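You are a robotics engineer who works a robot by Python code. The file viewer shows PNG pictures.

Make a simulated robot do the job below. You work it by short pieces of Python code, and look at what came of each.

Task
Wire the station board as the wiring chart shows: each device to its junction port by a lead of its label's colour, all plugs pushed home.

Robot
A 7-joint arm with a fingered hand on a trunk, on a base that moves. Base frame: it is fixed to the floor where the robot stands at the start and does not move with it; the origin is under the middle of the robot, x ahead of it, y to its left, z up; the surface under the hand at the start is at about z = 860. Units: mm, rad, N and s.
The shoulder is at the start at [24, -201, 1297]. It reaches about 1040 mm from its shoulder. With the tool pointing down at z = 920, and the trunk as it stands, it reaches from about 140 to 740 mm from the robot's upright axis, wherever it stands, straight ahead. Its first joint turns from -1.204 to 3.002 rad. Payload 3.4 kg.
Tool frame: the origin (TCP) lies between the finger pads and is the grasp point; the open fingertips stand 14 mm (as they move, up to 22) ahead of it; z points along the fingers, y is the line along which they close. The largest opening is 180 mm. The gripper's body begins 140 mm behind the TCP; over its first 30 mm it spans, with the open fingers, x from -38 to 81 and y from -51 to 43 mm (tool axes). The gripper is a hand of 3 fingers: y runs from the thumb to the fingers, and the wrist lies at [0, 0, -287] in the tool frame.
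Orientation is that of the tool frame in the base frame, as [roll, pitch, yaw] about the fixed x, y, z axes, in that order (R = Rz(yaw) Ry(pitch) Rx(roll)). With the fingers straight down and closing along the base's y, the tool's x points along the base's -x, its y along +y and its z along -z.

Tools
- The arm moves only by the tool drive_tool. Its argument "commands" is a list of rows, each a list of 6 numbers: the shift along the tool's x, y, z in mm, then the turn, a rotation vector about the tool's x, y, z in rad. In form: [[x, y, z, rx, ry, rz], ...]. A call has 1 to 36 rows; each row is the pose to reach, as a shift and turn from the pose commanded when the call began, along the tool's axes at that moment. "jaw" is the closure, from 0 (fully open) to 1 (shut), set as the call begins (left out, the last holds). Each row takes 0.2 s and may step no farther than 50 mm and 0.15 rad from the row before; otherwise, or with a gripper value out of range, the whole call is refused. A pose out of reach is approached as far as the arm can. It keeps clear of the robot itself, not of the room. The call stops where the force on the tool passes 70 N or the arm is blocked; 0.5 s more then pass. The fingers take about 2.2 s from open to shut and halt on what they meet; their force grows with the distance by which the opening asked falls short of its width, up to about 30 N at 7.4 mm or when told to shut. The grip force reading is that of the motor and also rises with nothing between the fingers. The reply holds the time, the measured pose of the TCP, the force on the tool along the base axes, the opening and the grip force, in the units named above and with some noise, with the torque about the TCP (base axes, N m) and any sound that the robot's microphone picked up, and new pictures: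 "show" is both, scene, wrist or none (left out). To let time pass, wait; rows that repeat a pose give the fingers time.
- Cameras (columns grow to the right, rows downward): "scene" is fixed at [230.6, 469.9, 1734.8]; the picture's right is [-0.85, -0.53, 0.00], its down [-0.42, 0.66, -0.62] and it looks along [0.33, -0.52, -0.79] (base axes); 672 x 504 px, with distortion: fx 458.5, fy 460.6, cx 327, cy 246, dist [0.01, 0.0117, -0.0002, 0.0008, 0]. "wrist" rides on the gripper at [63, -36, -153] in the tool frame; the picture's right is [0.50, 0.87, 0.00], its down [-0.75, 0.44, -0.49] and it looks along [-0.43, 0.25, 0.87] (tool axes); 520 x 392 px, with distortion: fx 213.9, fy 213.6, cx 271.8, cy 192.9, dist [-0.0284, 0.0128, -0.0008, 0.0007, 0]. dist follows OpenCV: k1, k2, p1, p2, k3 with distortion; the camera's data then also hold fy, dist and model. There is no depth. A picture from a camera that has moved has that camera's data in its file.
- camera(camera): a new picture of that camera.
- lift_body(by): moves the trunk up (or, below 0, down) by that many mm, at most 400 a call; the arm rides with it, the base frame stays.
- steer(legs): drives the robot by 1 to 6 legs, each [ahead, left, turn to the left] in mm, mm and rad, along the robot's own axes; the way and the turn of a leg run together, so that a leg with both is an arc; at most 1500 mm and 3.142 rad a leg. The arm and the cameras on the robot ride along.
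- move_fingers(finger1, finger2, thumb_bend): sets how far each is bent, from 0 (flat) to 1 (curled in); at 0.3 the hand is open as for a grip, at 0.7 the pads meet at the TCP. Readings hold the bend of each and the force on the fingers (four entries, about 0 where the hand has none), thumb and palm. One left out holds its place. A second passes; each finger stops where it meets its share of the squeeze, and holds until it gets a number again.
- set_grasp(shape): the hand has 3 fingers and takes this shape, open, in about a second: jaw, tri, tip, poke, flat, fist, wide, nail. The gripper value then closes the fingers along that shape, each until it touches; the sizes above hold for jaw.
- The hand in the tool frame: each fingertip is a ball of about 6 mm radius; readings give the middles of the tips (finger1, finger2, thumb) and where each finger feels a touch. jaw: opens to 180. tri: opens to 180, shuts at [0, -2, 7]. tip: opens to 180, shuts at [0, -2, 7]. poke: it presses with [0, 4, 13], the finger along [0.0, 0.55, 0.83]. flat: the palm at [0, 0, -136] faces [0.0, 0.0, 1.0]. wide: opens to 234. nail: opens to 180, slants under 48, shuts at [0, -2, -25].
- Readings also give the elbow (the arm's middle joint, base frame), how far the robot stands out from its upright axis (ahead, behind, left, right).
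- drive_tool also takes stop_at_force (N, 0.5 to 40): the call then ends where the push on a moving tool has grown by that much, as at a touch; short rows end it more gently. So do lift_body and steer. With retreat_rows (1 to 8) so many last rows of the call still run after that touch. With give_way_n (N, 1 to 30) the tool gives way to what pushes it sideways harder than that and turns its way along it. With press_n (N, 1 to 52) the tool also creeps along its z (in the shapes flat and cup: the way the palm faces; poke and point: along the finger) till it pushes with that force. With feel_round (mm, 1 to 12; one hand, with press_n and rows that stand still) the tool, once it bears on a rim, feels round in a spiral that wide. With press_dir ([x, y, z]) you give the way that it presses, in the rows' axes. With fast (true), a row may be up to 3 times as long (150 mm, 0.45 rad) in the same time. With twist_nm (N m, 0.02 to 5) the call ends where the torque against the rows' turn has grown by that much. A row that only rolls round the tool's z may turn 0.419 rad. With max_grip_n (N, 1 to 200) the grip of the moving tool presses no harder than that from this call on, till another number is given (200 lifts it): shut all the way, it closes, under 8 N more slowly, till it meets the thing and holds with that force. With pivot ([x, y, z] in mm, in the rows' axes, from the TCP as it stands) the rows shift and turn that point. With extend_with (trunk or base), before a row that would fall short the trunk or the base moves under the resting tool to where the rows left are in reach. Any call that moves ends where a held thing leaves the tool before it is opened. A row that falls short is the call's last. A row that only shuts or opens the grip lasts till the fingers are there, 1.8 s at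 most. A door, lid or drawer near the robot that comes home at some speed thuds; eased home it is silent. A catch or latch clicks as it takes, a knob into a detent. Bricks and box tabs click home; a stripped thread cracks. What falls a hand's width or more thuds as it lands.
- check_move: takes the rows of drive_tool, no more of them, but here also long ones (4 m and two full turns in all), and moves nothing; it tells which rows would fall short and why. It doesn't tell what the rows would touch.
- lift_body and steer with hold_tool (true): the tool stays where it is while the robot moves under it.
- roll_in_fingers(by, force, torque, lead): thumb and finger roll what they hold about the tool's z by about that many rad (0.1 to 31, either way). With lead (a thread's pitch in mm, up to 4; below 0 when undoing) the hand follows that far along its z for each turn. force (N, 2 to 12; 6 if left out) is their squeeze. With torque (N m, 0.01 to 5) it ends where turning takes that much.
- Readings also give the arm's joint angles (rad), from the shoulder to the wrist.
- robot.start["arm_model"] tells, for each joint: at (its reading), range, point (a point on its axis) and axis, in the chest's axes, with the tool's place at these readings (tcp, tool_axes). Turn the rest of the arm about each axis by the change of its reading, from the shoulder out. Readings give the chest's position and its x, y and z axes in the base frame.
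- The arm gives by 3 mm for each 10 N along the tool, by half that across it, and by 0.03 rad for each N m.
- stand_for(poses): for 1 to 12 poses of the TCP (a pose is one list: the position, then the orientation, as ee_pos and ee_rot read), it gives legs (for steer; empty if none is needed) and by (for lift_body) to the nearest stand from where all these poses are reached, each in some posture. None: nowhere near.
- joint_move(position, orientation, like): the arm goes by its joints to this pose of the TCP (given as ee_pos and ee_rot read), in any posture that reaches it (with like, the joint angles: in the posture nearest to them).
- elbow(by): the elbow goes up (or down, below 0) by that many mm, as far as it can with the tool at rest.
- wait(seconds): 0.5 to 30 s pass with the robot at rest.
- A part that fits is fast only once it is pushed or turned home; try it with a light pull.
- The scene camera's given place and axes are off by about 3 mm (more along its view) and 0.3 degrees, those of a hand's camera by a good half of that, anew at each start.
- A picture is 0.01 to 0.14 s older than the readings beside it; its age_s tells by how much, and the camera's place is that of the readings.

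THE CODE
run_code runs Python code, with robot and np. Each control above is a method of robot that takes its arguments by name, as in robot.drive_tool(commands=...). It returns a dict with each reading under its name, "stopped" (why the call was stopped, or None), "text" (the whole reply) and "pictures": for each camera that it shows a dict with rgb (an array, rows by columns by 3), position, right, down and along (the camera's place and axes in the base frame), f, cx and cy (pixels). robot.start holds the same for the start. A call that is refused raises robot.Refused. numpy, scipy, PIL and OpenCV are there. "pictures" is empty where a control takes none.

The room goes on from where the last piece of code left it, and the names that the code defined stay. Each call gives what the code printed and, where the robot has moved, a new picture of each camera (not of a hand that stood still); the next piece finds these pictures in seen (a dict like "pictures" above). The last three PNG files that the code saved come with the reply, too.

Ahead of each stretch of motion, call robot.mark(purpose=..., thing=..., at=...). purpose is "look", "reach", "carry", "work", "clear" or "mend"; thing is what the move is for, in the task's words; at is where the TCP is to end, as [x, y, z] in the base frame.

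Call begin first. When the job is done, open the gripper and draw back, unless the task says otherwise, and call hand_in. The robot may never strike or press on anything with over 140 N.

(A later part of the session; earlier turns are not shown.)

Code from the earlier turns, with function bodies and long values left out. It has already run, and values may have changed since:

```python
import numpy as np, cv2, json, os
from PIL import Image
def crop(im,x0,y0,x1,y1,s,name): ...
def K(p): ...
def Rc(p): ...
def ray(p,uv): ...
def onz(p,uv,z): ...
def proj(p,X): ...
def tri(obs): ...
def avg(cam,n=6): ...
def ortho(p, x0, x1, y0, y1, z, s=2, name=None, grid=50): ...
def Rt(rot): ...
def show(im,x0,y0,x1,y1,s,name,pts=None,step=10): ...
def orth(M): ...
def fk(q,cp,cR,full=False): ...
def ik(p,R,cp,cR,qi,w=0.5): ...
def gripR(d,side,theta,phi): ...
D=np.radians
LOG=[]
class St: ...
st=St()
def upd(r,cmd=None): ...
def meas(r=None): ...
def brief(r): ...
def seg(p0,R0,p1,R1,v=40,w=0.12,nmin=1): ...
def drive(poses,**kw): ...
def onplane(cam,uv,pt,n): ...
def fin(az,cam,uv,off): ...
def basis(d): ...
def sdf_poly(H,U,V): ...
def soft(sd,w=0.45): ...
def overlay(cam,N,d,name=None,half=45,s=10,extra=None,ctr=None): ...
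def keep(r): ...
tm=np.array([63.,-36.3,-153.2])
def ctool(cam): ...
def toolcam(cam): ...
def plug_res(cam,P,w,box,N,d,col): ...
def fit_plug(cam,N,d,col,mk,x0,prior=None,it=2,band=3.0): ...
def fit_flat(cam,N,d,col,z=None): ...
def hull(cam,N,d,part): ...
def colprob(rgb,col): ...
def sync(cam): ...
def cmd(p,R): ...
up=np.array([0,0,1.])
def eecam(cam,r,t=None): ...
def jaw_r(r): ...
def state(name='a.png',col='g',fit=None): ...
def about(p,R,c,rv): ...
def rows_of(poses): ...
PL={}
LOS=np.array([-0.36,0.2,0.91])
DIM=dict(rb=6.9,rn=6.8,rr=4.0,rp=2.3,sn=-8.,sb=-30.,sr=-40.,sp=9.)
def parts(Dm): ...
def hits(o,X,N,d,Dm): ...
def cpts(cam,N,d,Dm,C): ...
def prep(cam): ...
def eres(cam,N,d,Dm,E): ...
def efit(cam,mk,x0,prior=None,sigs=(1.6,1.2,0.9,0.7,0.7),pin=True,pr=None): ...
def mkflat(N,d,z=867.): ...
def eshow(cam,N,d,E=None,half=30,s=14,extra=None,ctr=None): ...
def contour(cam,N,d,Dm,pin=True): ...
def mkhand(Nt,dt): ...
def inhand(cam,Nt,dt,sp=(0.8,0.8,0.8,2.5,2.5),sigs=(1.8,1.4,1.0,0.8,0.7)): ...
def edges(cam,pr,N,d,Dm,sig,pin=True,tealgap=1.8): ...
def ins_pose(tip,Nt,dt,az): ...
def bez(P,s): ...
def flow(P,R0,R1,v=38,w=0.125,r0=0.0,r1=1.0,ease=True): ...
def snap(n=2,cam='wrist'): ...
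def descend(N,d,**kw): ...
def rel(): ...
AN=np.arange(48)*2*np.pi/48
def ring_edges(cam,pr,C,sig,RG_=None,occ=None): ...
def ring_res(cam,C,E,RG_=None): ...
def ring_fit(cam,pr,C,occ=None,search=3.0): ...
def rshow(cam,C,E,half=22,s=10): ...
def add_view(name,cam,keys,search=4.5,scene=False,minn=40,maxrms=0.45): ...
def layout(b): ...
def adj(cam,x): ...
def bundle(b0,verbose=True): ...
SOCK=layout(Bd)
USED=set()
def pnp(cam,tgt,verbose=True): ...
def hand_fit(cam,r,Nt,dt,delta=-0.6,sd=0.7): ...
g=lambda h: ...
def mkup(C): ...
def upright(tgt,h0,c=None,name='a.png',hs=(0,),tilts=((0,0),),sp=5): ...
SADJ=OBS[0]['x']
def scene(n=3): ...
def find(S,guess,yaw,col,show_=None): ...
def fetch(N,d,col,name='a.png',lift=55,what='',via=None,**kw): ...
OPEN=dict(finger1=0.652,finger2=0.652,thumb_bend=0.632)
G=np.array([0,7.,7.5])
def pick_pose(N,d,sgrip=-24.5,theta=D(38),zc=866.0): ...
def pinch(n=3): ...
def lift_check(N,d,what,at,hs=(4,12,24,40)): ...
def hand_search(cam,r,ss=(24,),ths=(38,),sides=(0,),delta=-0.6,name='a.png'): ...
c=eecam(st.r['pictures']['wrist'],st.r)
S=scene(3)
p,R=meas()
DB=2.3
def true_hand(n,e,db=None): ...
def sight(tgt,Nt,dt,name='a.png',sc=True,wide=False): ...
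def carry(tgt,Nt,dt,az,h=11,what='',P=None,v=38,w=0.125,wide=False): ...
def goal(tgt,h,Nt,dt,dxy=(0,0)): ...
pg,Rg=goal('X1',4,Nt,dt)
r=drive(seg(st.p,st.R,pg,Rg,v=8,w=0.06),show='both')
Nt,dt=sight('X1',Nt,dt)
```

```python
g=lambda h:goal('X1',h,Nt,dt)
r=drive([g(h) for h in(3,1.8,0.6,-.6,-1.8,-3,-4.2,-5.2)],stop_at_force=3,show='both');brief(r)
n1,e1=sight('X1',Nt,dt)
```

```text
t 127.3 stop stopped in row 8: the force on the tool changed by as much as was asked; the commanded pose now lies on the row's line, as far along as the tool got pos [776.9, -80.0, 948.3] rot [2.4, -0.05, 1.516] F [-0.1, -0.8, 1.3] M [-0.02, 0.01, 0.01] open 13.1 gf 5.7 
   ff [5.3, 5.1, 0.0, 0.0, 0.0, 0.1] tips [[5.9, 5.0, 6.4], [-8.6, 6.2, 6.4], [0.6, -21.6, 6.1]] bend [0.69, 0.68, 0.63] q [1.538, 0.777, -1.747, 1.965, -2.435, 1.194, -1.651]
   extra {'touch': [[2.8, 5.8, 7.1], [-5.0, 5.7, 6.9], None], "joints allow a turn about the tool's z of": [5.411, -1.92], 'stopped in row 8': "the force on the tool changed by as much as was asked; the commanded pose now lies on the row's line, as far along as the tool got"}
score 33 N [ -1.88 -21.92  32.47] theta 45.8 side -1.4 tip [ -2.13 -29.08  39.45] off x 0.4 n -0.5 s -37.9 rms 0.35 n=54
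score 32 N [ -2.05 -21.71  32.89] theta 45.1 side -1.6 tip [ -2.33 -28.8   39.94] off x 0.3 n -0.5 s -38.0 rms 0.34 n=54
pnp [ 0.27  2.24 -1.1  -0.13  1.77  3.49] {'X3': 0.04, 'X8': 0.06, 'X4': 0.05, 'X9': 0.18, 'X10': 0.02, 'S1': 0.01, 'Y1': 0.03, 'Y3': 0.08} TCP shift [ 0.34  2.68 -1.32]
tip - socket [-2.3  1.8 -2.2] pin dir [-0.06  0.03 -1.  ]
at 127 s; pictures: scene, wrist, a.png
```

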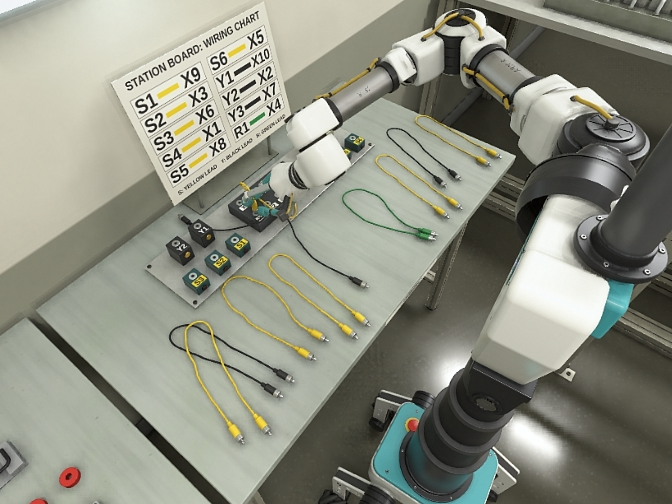

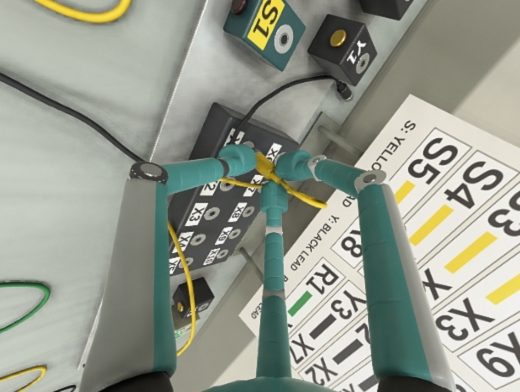

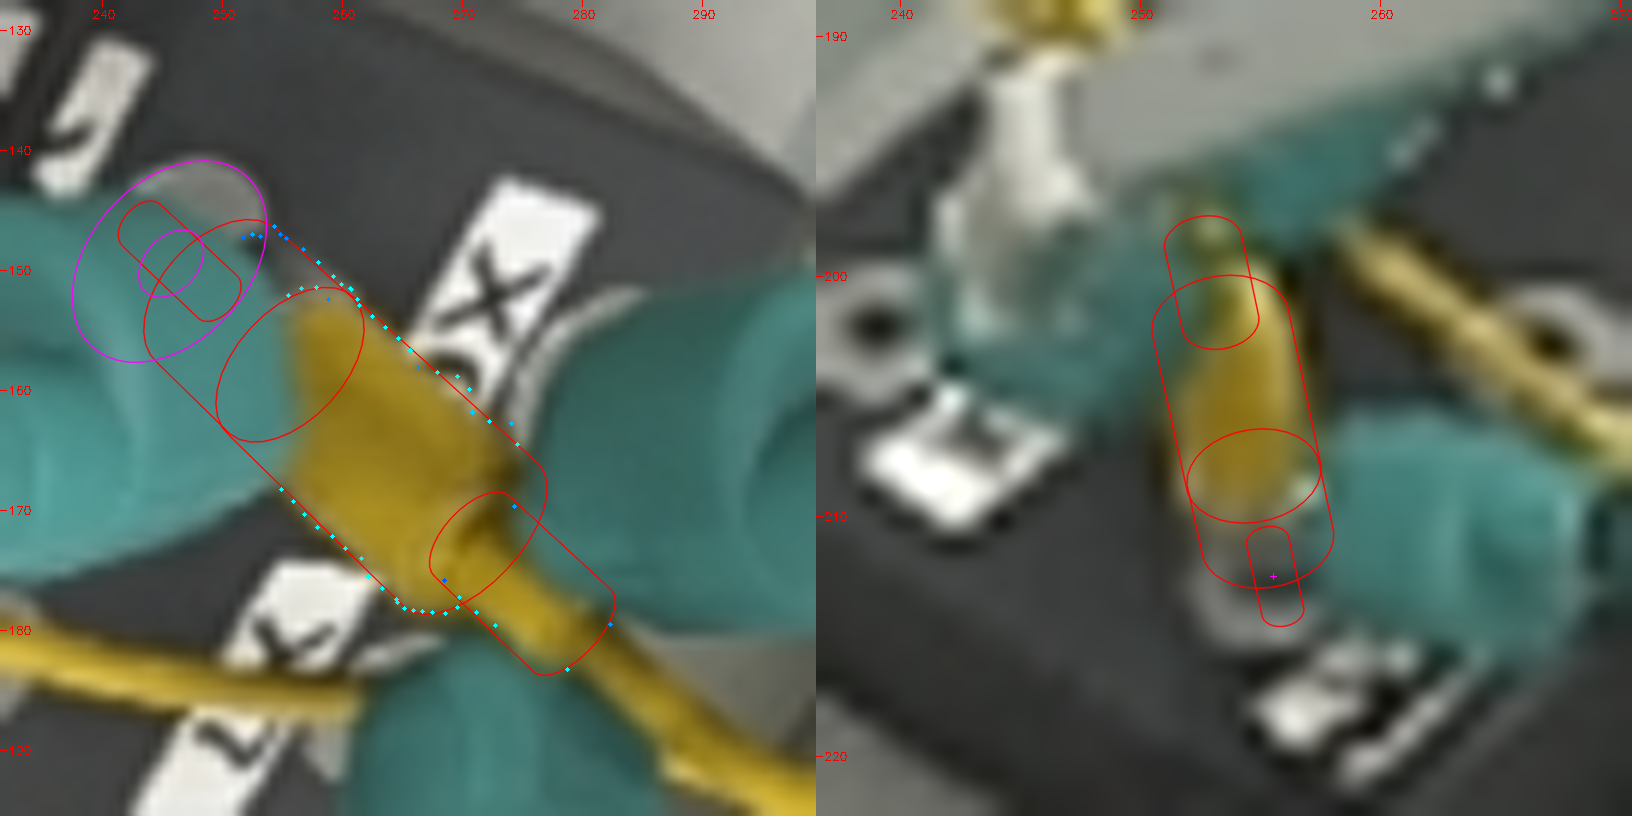

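```python
def heard(r): return [l for l in r['text'].split('\n') if l.startswith('heard')]
st.p,st.R=meas();pb=st.p.copy();hd=np.array([-np.cos(st.az),np.sin(st.az),0])
r=drive([(pb-up*h+hd*min(4.5,0.3*h),st.R) for h in np.arange(1.5,19.6,1.5)],stop_at_force=13,show='wrist');brief(r);print(heard(r),meas()[0]-pb)
n,e=upright('X1',1,hs=(0,3,6))
```

```text
t 130.2 stop None pos [773.5, -79.2, 935.9] rot [2.387, -0.048, 1.519] F [-0.5, -0.5, 12.8] M [-0.02, -0.17, 0.01] open 18.8 gf 7.3 
   ff [7.7, 7.0, 0.0, 0.1, 0.0, 0.1] tips [[8.0, 10.6, 6.7], [-9.3, 13.6, 6.8], [0.6, -21.6, 6.1]] bend [0.67, 0.67, 0.63] q [1.51, 0.775, -1.754, 1.972, -2.484, 1.189, -1.623]
   extra {'touch': [[5.5, 10.1, 8.7], [-6.2, 10.4, 9.0], None], "joints allow a turn about the tool's z of": [5.411, -2.094]}
[] [ -3.4   0.8 -12.4]
pnp [-0.19  2.06 -1.06  3.39  0.57  2.28] {'X3': 0.09, 'X8': 0.04, 'X4': 0.11, 'X9': 0.04, 'S1': 0.02, 'Y1': 0.02} TCP shift [-0.09  2.66 -1.35]
gap under nut 5.9 dir [ 0.1  -0.11 -0.99] rms 0.34 n=73 sleeve at [-4.   4.7 41.5] tips rel socket [[-0.1, 10.5, 38.4], [1.3, -6.9, 39.5], [-24.3, 5.5, 16.5]]
at 130 s; pictures: scene, wrist, a.png
```

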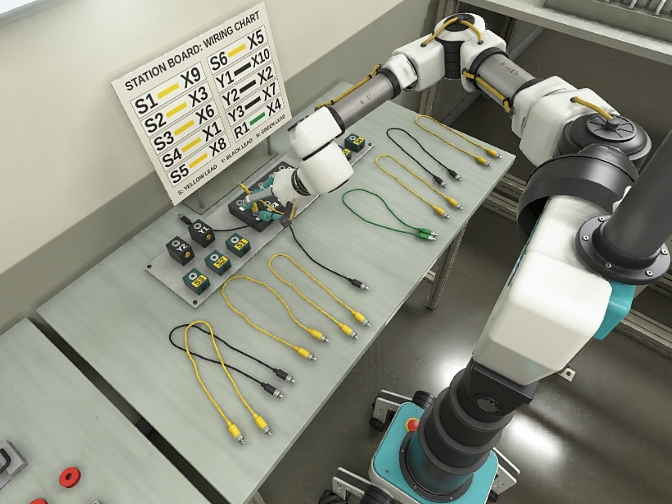

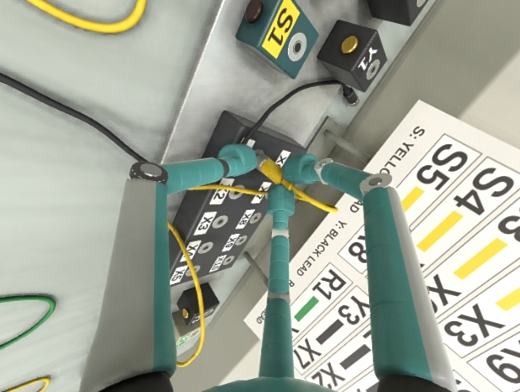

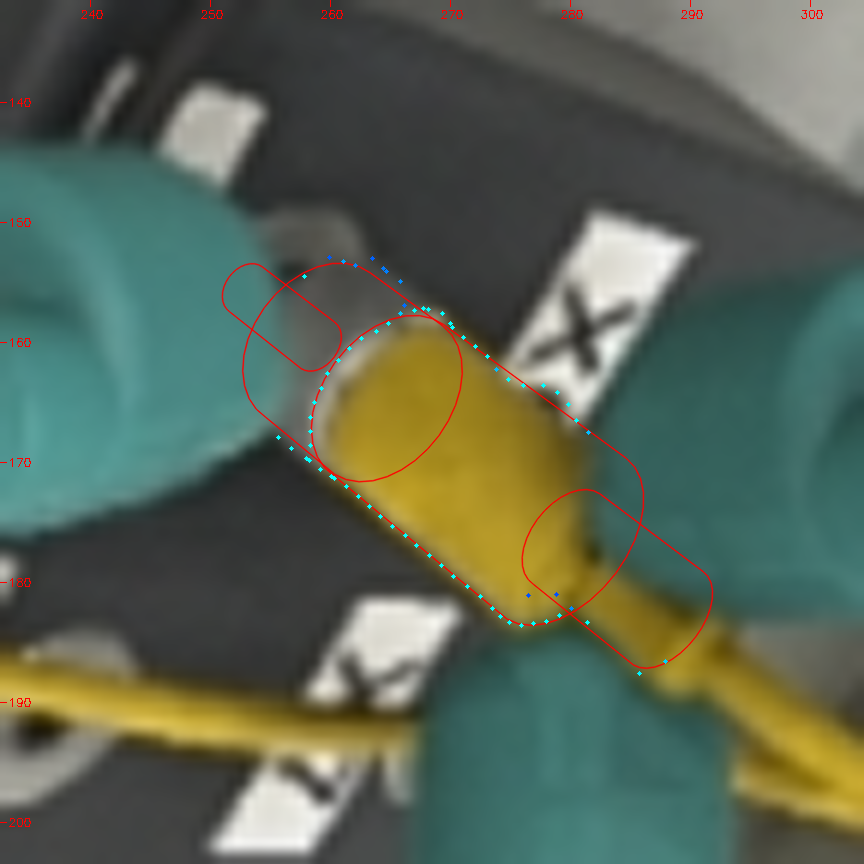

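```python
pc=st.p.copy()
r=drive([(pc-up*h+hd*0.25*h+[0,-min(1.5,h),0],st.R) for h in np.arange(1.2,6.1,1.2)],stop_at_force=7,show='wrist');brief(r);print(heard(r),meas()[0]-pb)
n,e=upright('X1',1,hs=(0,3,6))
```

```text
t 134.3 stop None pos [772.1, -81.2, 934.1] rot [2.382, -0.053, 1.518] F [-0.5, 1.2, 17.6] M [0.03, -0.26, 0.02] open 21.4 gf 9.0 
   ff [10.1, 8.4, 0.0, 0.0, 0.1, 0.0] tips [[8.6, 14.2, 7.0], [-7.4, 15.4, 7.3], [0.6, -21.6, 6.1]] bend [0.67, 0.66, 0.63] q [1.503, 0.778, -1.756, 1.974, -2.498, 1.183, -1.62]
   extra {'touch': [[4.7, 12.6, 9.0], [-5.7, 13.2, 9.0], None], "joints allow a turn about the tool's z of": [5.411, -2.094]}
[] [ -4.8  -1.2 -14.2]
pnp [ 0.34  2.73 -1.77  0.43  1.57  4.07] {'X3': 0.02, 'X8': 0.03, 'X4': 0.03, 'S1': 0.03, 'Y1': 0.03} TCP shift [ 0.47  3.3  -2.  ]
gap under nut 4.5 dir [ 0.03 -0.05 -1.  ] rms 0.37 n=77 sleeve at [-1.2  2.2 40.5] tips rel socket [[1.9, 9.5, 38.3], [2.2, -6.5, 38.1], [-25.0, 4.1, 14.0]]
at 135 s; pictures: scene, wrist, a.png
```

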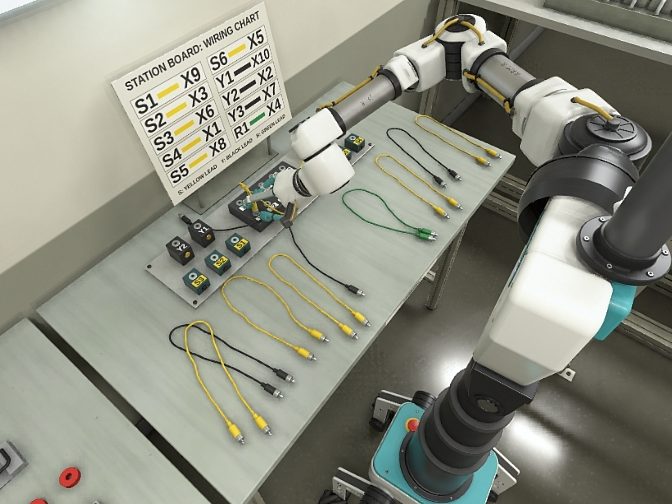

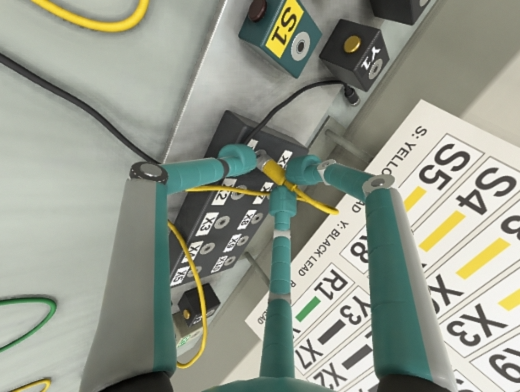

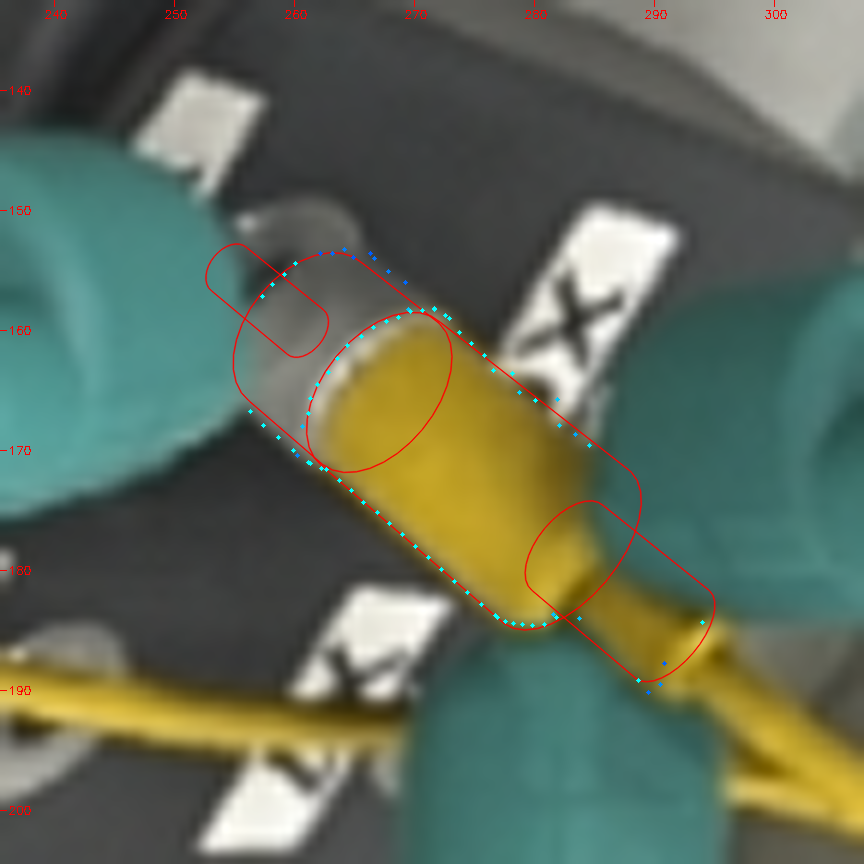

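```python
def wrench(tgt):
    r=st.r;p,R=ctool(st.cam);F=np.array(r.get('mean force',r['force']));M=np.array(r['moment'])*1000
    Ms=M+np.cross(p+R@((np.array([0,5,7.])-tm)/175*DB)-SOCK[tgt],F);print('F',F,'moment about the socket',Ms.round(0));return Ms
pc=st.p.copy()
r=drive([(pc+hd*h,st.R) for h in (1,2,3,3.5,3.5,3.5)],show='wrist');brief(r);print(heard(r),meas()[0]-pb)
n,e=upright('X1',1,hs=(0,3,6));wrench('X1')
```

```text
t 138.5 stop None pos [770.2, -79.9, 931.6] rot [2.385, -0.051, 1.519] F [-0.3, 0.7, 14.3] M [0.0, -0.18, 0.05] open 20.7 gf 7.6 
   ff [8.1, 6.9, 0.0, 0.0, 0.0, 0.0] tips [[8.2, 13.1, 7.2], [-9.3, 14.7, 6.5], [0.6, -21.6, 6.1]] bend [0.67, 0.66, 0.63] q [1.499, 0.78, -1.758, 1.981, -2.501, 1.187, -1.614]
   extra {'mean force': [-0.23, 0.93, 14.38], 'touch': [[5.1, 12.1, 9.5], [-6.5, 11.7, 9.1], None], "joints allow a turn about the tool's z of": [5.411, -2.094], 'heard': 'snap'}
['heard: snap'] [ -6.7   0.1 -16.7]
pnp [-0.5   1.05 -1.8   2.07  3.44  3.1 ] {'X1': 0.49, 'X3': 0.12, 'X4': 0.04, 'S1': 0.12, 'Y1': 0.04} TCP shift [-0.6   1.63 -2.37]
gap under nut -0.1 dir [-0.03  0.03 -1.  ] rms 0.36 n=74 sleeve at [ 1.1 -0.9 35.9] tips rel socket [[-1.7, 8.9, 34.5], [-1.9, -8.7, 35.1], [-28.1, 3.8, 11.2]]
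F [-0.23  0.93 14.38] moment about the socket [-17.  26.  36.]
at 139 s; pictures: scene, wrist, a.png
```

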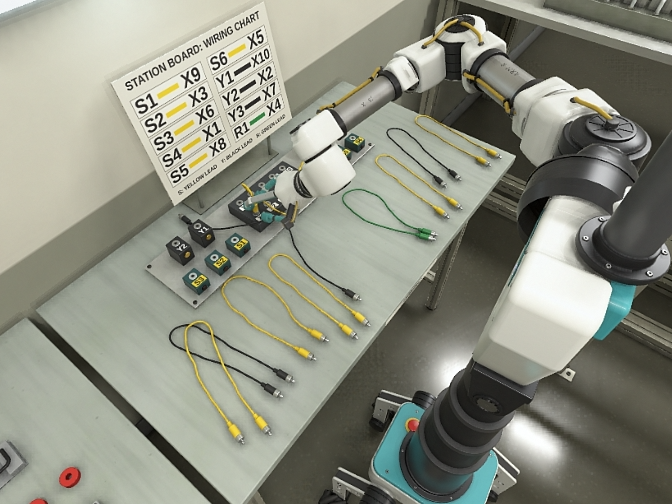

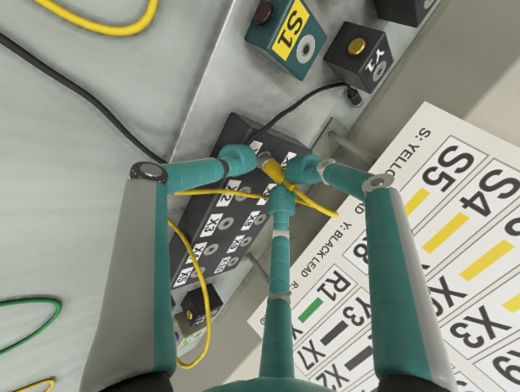

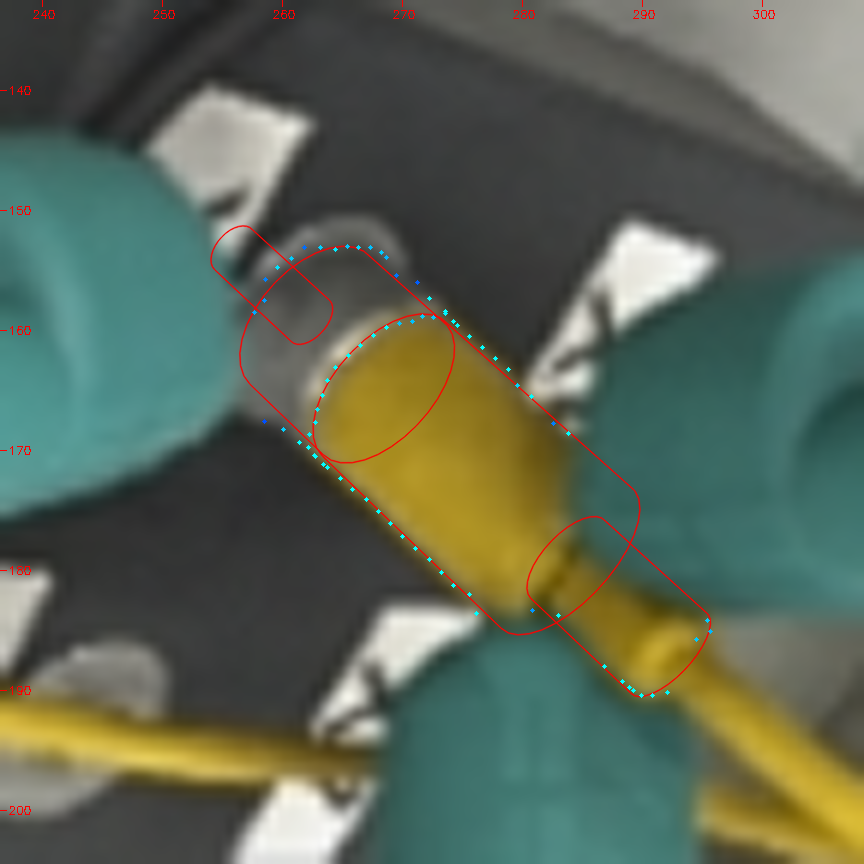

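```python
import time
names=['meas','brief','keep','upd','drive','rows_of','seg','flow','about','gripR','pick_pose','fetch','descend','rel','pinch','lift_check','hand_fit','hand_search','true_hand','ins_pose','carry','sight','goal','upright','wrench','heard','find','scene','ortho','show','avg','snap']
names=['meas','brief','keep','upd','drive','rows_of','seg','flow','about','gripR','pick_pose','fetch','descend','rel','pinch','lift_check','hand_fit']
print(st.r['text'])
S=scene(2)
Image.fromarray(cv2.resize(S['rgb'],None,fx=2,fy=2,interpolation=cv2.INTER_CUBIC)).save('a.png')
ortho(S,300,1020,-700,450,865,s=1.3,name='b.png')
print({k:v.round(1).tolist() for k,v in SOCK.items()}); print(DIM); print(PL)
```

```text
time: 138.5
ee_pos: [770.2, -79.9, 931.6]
ee_rot: [2.385, -0.051, 1.519]
force: [-0.3, 0.7, 14.3]
mean force: [-0.23, 0.93, 14.38]
moment: [0.0, -0.18, 0.05]
opening: 20.7
grip_force: 7.6
shape: fingers
bend: [0.67, 0.66, 0.63]
finger forces: [8.1, 6.9, 0.0, 0.0, 0.0, 0.0]
fingertips: [[8.2, 13.1, 7.2], [-9.3, 14.7, 6.5], [0.6, -21.6, 6.1]]
touch: [[5.1, 12.1, 9.5], [-6.5, 11.7, 9.1], -]
joint angles: [1.499, 0.78, -1.758, 1.981, -2.501, 1.187, -1.614]
elbow: [469.5, -399.7, 1263.2]
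joints allow a turn about the tool's z of: [5.411, -2.094]
trunk travel left (down, up): [-399.0, 143.0]
robot x, y, heading: [153.7, 51.1, 0.001]
stands out: [643.0, 279.0, 258.0, 527.0]
chest position: [157.3, 45.6, 1293.1]
chest axes: [[0.9999, 0.0001, -0.0159], [0.0, 1.0, 0.0034], [0.0159, -0.0034, 0.9999]]
heard: snap
{'X1': [786.2, -79.8, 898.9], 'X6': [842.1, -85.8, 898.9], 'X2': [782.0, -119.7, 898.9], 'X7': [837.9, -125.6, 898.9], 'X3': [777.8, -159.5, 898.9], 'X8': [833.7, -165.4, 898.9], 'X4': [773.6, -199.3, 898.9], 'X9': [829.5, -205.2, 898.9], 'X5': [769.4, -239.2, 898.9], 'X10': [825.3, -245.1, 898.9], 'S1': [779.7, 11.4, 894.8], 'S4': [743.9, -327.1, 894.8], 'S2': [786.5, 76.1, 894.8], 'S5': [737.1, -391.8, 894.8], 'S3': [793.3, 140.8, 894.8], 'S6': [730.2, -456.5, 894.8], 'Y1': [870.6, 34.2, 910.8], 'Y2': [877.5, 99.8, 910.8], 'Y3': [828.1, -368.3, 910.8], 'R1': [821.2, -433.9, 911.3]}
{'rb': 6.838691806050975, 'rn': 6.724125602042872, 'rr': 3.8329790391478147, 'rp': 2.1594677471398143, 'sn': -9.28285924905629, 'sb': -30.33939369929139, 'sr': -41.16271183794774, 'sp': 10.0}
{'L1a': (array([490.92, 350.88, 867.  ]), array([-0.96,  0.28,  0.  ]), 'y'), 'L1b': (array([458.63, 313.52, 867.  ]), array([-0.97,  0.26,  0.  ]), 'y'), 'L2a': (array([481.65, 248.3 , 867.  ]), array([-1.  , -0.01,  0.  ]), 'k'), 'L2b': (array([478.87, 212.05, 867.  ]), array([-1.  , -0.03,  0.  ]), 'k'), 'L3a': (array([469.16, 151.22, 867.  ]), array([-1.  , -0.02,  0.  ]), 'y'), 'L3b': (array([469.47, 103.19, 867.  ]), array([-1.  , -0.01,  0.  ]), 'y'), 'L4a': (array([424.14,  65.51, 867.  ]), array([-0.98,  0.18,  0.  ]), 'y'), 'L4b': (array([414.42,  17.33, 867.  ]), array([-0.98,  0.18,  0.  ]), 'y'), 'L5a': (array([441.56, -58.09, 867.  ]), array([-1.  , -0.08,  0.  ]), 'k'),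 'L5b': (array([ 445.11, -108.07,  867.  ]), array([-1.  , -0.08,  0.  ]), 'k'), 'L6a': (array([ 440.96, -146.97,  867.  ]), array([-0.98,  0.19,  0.  ]), 'y'), 'L6b': (array([ 430.89, -193.71,  867.  ]), array([-0.98,  0.19,  0.  ]), 'y'), 'L8a': (array([ 392.29, -347.81,  867.  ]), array([-0.95,  0.31,  0.  ]), 'y'), 'L8b': (array([ 376.2 , -394.67,  867.  ]), array([-0.95,  0.3 ,  0.  ]), 'y'), 'L9a': (array([ 440.46, -445.97,  867.  ]), array([-0.89,  0.46,  0.  ]), 'k'), 'L9b': (array([ 418.41, -491.55,  867.  ]), array([-0.91,  0.42,  0.  ]), 'k'), 'L10a': (array([ 371.25, -589.02,  867.  ]), array([-0.98,  0.22,  0.  ]), 'y'), 'L10b': (array([ 357.77, -636.72,  867.  ]), array([-0.98,  0.2 ,  0.  ]), 'y')}
at 142 s; pictures: a.png, b.png
```

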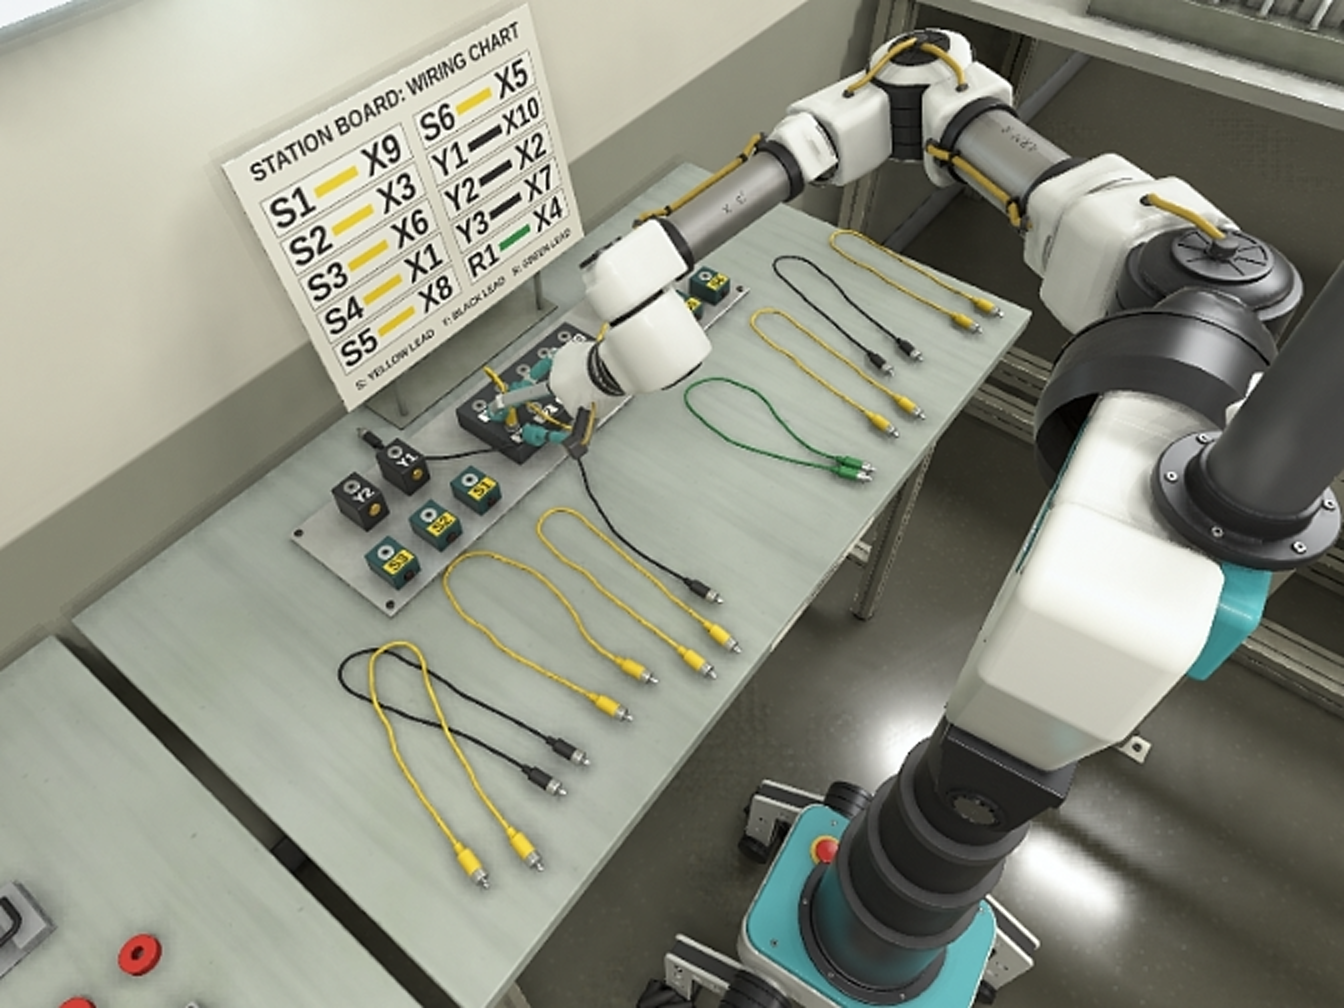

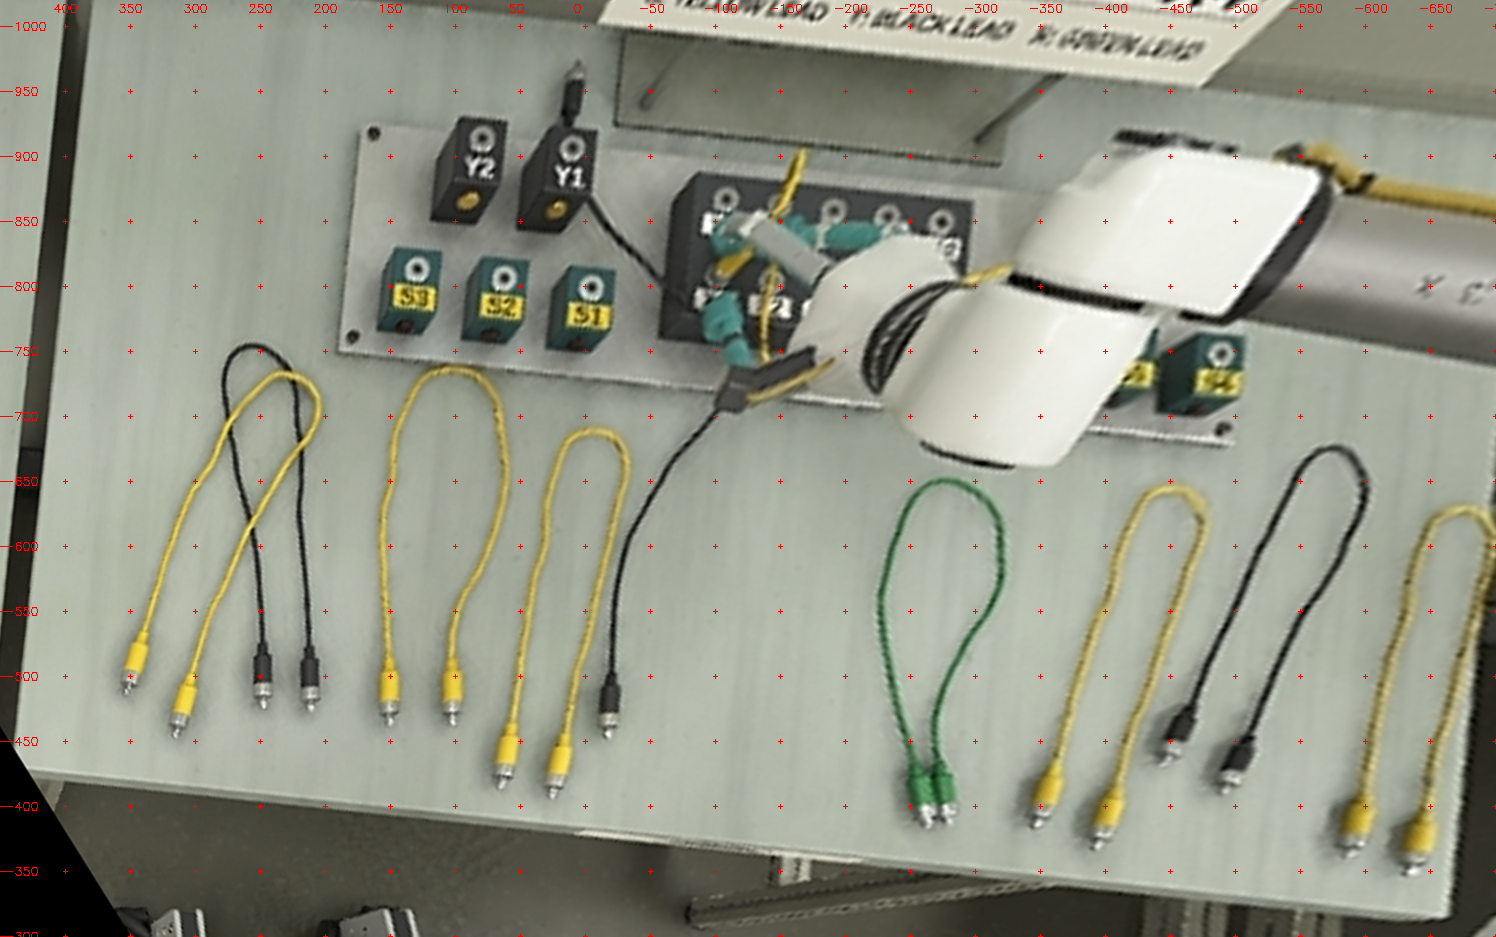

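```python
USED.add('X1')
p0=st.p.copy();R0=st.R.copy()
robot.mark(purpose='work',thing='yellow lead plug in X1 (light pull)',at=[775.,-80.,940.])
r=drive([(p0+np.array([2.5,0.3,6]),R0),(p0+np.array([5.5,0.7,12]),R0),(p0+np.array([7,1,16]),R0),(p0+np.array([7.5,1,18.5]),R0)],show='wrist');brief(r);print(heard(r))
n,e=upright('X1',0,hs=(0,2))
```

```text
t 143.2 stop None pos [775.3, -79.2, 939.9] rot [2.4, -0.047, 1.518] F [-0.3, 0.6, -1.6] M [-0.01, 0.03, -0.01] open 13.9 gf 2.1 
   ff [2.5, 2.0, 0.0, 0.0, 0.1, 0.1] tips [[7.6, 5.4, 6.7], [-8.8, 6.1, 6.8], [0.6, -21.6, 6.1]] bend [0.68, 0.68, 0.63] q [1.522, 0.777, -1.747, 1.967, -2.45, 1.192, -1.646]
   extra {'touch': [[3.3, 5.5, 7.2], [-4.9, 6.6, 6.8], None], "joints allow a turn about the tool's z of": [5.411, -1.92]}
[]
pnp [ 0.42  1.14 -0.46  2.1   1.2   1.32] {'X3': 0.13, 'X8': 0.08, 'X4': 0.0, 'X9': 0.02, 'X10': 0.06, 'S1': 0.06, 'Y1': 0.02, 'Y3': 0.13} TCP shift [ 0.4   1.5  -0.75]
gap under nut 0.1 dir [ 0.01  0.01 -1.  ] rms 0.37 n=58 sleeve at [-0.5  0.2 36.1] tips rel socket [[-1.6, 9.4, 39.3], [-1.9, -7.1, 38.9], [-22.2, 4.3, 21.2]]
at 143 s; pictures: scene, wrist, a.png
```

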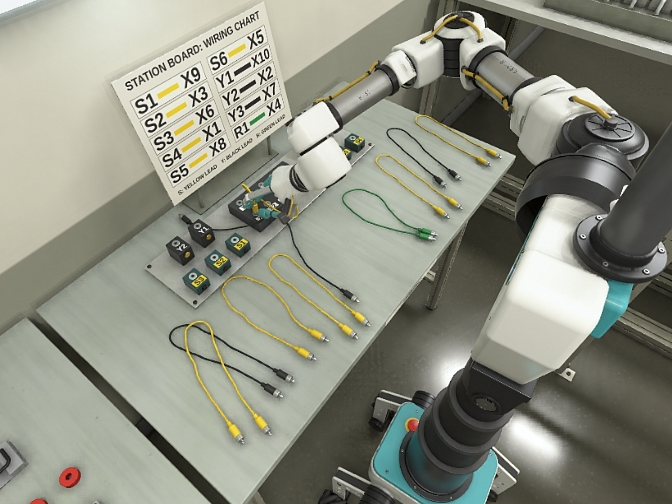

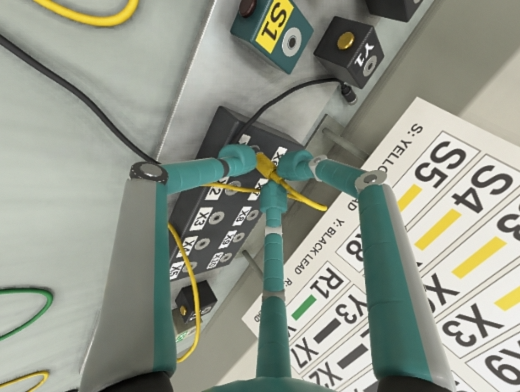

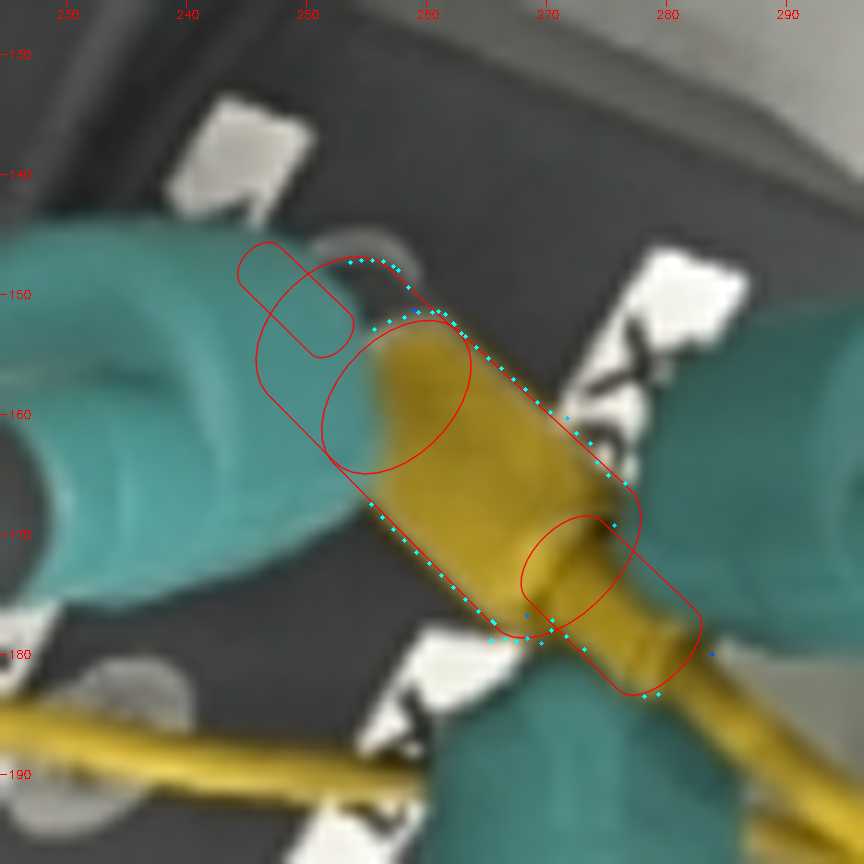

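```python
for l in LOG:
    if l['time']>70:
        print(l['time'],l['ee_pos'],l['ee_rot'],'F',l['force'],'ff',l['finger forces'][:2],l['finger forces'][4],'tips',l['fingertips'][:2],l['bend'],l['stopped'] and l['stopped'][:30],heard(l))
print(G,LOS,OPEN,tm)
```

```text
72.1 [735.4, -328.3, 931.4] [2.48, 0.001, 1.569] F [-0.4, 0.5, 1.7] ff [4.5, 4.3] 0.1 tips [[11.5, 7.0, 9.3], [-10.5, 7.0, 10.6]] [0.67, 0.66, 0.66] stopped in row 8: the force on []
77.4 [732.1, -326.1, 930.2] [2.48, 0.001, 1.569] F [-0.3, 1.1, 0.2] ff [4.3, 4.3] 0.0 tips [[11.5, 6.7, 9.5], [-10.5, 7.0, 10.6]] [0.67, 0.66, 0.66] stopped in row 10: the force o []
83.0 [732.4, -327.8, 917.0] [2.478, 0.001, 1.569] F [0.3, -0.2, 4.4] ff [3.1, 3.4] 0.9 tips [[8.0, 6.4, 9.3], [-8.8, 7.1, 9.9]] [0.68, 0.68, 0.66] None []
91.1 [732.4, -327.6, 916.7] [2.481, 0.002, 1.57] F [-0.2, -0.3, 3.4] ff [0.4, 0.9] 3.2 tips [[12.6, 8.3, 9.3], [-10.0, 7.6, 10.7]] [0.66, 0.67, 0.66] None []
92.6 [732.9, -328.8, 937.9] [2.481, 0.002, 1.57] F [-0.1, -1.1, 0.0] ff [0.0, 0.0] 0.1 tips [[12.9, 8.4, 8.0], [-13.1, 8.0, 7.1]] [0.66, 0.66, 0.66] stopped in row 4: the held thi []
93.4 [730.7, -328.4, 944.3] [2.481, 0.002, 1.57] F [-0.6, 0.2, -0.1] ff [0.0, 0.0] 0.0 tips [[12.2, 8.1, 6.8], [-13.0, 8.1, 7.0]] [0.66, 0.66, 0.66] None []
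94.5 [730.0, -329.5, 944.1] [2.481, 0.002, 1.57] F [-0.2, 0.2, 1.9] ff [4.6, 4.4] 0.0 tips [[8.3, 4.6, 5.6], [-8.6, 5.5, 6.3]] [0.69, 0.69, 0.66] None []
98.9 [738.3, -327.4, 926.7] [2.471, 0.001, 1.569] F [0.3, 1.3, 9.5] ff [5.3, 4.8] 0.0 tips [[6.1, 10.0, 4.9], [-8.0, 11.3, 6.2]] [0.69, 0.67, 0.66] None ['heard: snap']
100.4 [734.8, -327.8, 934.1] [2.482, -0.001, 1.571] F [2.3, -0.5, 0.3] ff [2.2, 1.8] 0.0 tips [[7.1, 6.0, 5.3], [-7.7, 7.8, 6.3]] [0.69, 0.68, 0.66] None []
101.3 [733.7, -327.0, 941.1] [2.479, 0.002, 1.569] F [-0.2, 1.5, -0.4] ff [1.4, 1.0] 0.6 tips [[5.6, 6.2, 5.3], [-7.3, 7.0, 6.1]] [0.7, 0.69, 0.66] None []
102.3 [733.2, -327.1, 940.8] [2.479, 0.002, 1.569] F [-0.2, -0.3, -0.4] ff [0.0, 0.1] 0.0 tips [[12.6, 7.0, 6.1], [-13.6, 8.0, 6.8]] [0.66, 0.66, 0.61] None []
105.6 [460.8, -179.5, 896.1] [-2.234, -0.004, 1.341] F [0.1, -0.1, -1.1] ff [0.0, 0.0] 0.0 tips [[12.7, 6.9, 7.2], [-14.0, 7.7, 7.8]] [0.66, 0.66, 0.61] None []
106.9 [442.3, -185.3, 875.2] [-2.229, 0.003, 1.386] F [-0.7, -0.9, 3.6] ff [2.4, 1.9] 0.0 tips [[12.3, 5.8, 7.1], [-12.5, 5.9, 6.7]] [0.67, 0.67, 0.61] None []
108.4 [441.1, -185.9, 874.9] [-2.233, 0.006, 1.385] F [-0.1, -0.8, 4.6] ff [4.6, 1.8] 0.0 tips [[10.6, 5.6, 6.8], [-8.3, 5.7, 5.7]] [0.68, 0.69, 0.61] None []
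109.4 [441.1, -185.8, 874.4] [-2.233, 0.006, 1.385] F [1.0, -0.8, 2.7] ff [6.7, 3.9] 0.0 tips [[11.1, 4.4, 7.9], [-5.0, 3.3, 4.8]] [0.68, 0.7, 0.61] None []
110.8 [443.8, -185.2, 915.5] [-2.231, 0.008, 1.385] F [0.4, -1.2, 0.1] ff [2.3, 2.5] 0.0 tips [[13.3, 6.2, 7.9], [-2.7, 4.6, 5.0]] [0.66, 0.71, 0.61] None []
111.7 [443.9, -185.1, 915.4] [-2.229, 0.006, 1.385] F [0.3, 1.3, 0.0] ff [2.5, 2.4] 0.0 tips [[8.4, 5.5, 7.1], [-8.4, 1.4, 8.3]] [0.68, 0.69, 0.61] None []
113.1 [452.7, -185.7, 879.7] [-2.229, 0.006, 1.385] F [0.5, -0.6, -0.2] ff [2.4, 2.4] 0.1 tips [[8.4, 5.5, 7.1], [-8.4, 1.4, 8.3]] [0.68, 0.69, 0.61] None []
114.0 [453.2, -185.8, 879.8] [-2.229, 0.006, 1.385] F [0.8, 0.7, 0.1] ff [0.0, 0.0] 0.0 tips [[15.2, 8.9, 6.9], [-15.2, 8.4, 7.8]] [0.65, 0.66, 0.63] None []
116.1 [435.6, -181.7, 877.8] [-2.237, 0.0, 1.265] F [-1.1, -0.5, 2.0] ff [1.6, 1.2] 0.1 tips [[15.3, 7.7, 6.8], [-15.2, 8.4, 7.8]] [0.65, 0.65, 0.63] None []
117.1 [435.9, -181.9, 878.1] [-2.237, 0.0, 1.265] F [0.8, 0.3, 4.1] ff [2.2, 1.7] 0.1 tips [[12.3, 7.2, 8.4], [-11.6, 7.0, 7.8]] [0.66, 0.66, 0.63] None []
118.2 [435.2, -182.1, 875.5] [-2.237, 0.0, 1.265] F [0.0, -0.6, -0.5] ff [2.4, 2.4] 0.0 tips [[8.4, 3.8, 7.1], [-10.3, 4.2, 6.8]] [0.69, 0.68, 0.63] None []
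119.1 [435.3, -182.1, 875.6] [-2.237, 0.0, 1.265] F [-0.2, -0.8, 0.0] ff [5.1, 5.2] 0.0 tips [[6.3, 3.8, 7.0], [-9.2, 5.0, 6.9]] [0.69, 0.68, 0.63] None []
120.5 [436.6, -184.4, 916.1] [-2.238, -0.001, 1.264] F [-0.5, -0.4, -0.5] ff [5.0, 5.1] 0.0 tips [[6.3, 3.8, 7.0], [-9.2, 5.0, 6.9]] [0.69, 0.68, 0.63] None []
123.7 [776.0, -75.1, 963.5] [2.566, -0.078, 1.453] F [-0.4, -0.2, 0.0] ff [5.0, 5.0] 0.0 tips [[6.3, 3.8, 7.0], [-9.2, 5.0, 6.9]] [0.69, 0.68, 0.63] None []
124.8 [776.3, -80.2, 955.4] [2.417, -0.044, 1.517] F [-0.6, -0.3, 0.3] ff [5.0, 4.9] 0.1 tips [[6.3, 3.8, 7.0], [-9.2, 5.0, 6.9]] [0.69, 0.68, 0.63] None []
127.3 [776.9, -80.0, 948.3] [2.4, -0.05, 1.516] F [-0.1, -0.8, 1.3] ff [5.3, 5.1] 0.0 tips [[5.9, 5.0, 6.4], [-8.6, 6.2, 6.4]] [0.69, 0.68, 0.63] stopped in row 8: the force on []
130.2 [773.5, -79.2, 935.9] [2.387, -0.048, 1.519] F [-0.5, -0.5, 12.8] ff [7.7, 7.0] 0.0 tips [[8.0, 10.6, 6.7], [-9.3, 13.6, 6.8]] [0.67, 0.67, 0.63] None []
134.3 [772.1, -81.2, 934.1] [2.382, -0.053, 1.518] F [-0.5, 1.2, 17.6] ff [10.1, 8.4] 0.1 tips [[8.6, 14.2, 7.0], [-7.4, 15.4, 7.3]] [0.67, 0.66, 0.63] None []
138.5 [770.2, -79.9, 931.6] [2.385, -0.051, 1.519] F [-0.3, 0.7, 14.3] ff [8.1, 6.9] 0.0 tips [[8.2, 13.1, 7.2], [-9.3, 14.7, 6.5]] [0.67, 0.66, 0.63] None ['heard: snap']
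143.2 [775.3, -79.2, 939.9] [2.4, -0.047, 1.518] F [-0.3, 0.6, -1.6] ff [2.5, 2.0] 0.1 tips [[7.6, 5.4, 6.7], [-8.8, 6.1, 6.8]] [0.68, 0.68, 0.63] None []
[0.  7.  7.5] [-0.36  0.2   0.91] {'finger1': 0.652, 'finger2': 0.652, 'thumb_bend': 0.632} [  63.   -36.3 -153.2]
at 143 s; pictures: none, as the robot has not moved
```

```python
S=scene(2)
ortho(S,340,540,-340,-190,866,s=5,name='a.png',grid=20)
NA,dA=find(S,(392,-262),8,'g','b.png')
NB,dB=find(S,(395,-280),5,'g','c.png')
```

```text
plug [ 397.87 -281.6   867.  ] yaw 47.8 rms 0.40 n=121
plug [ 392.29 -264.19  867.  ] yaw -9.5 rms 0.50 n=146
at 146 s; pictures: a.png, b.png, c.png
```

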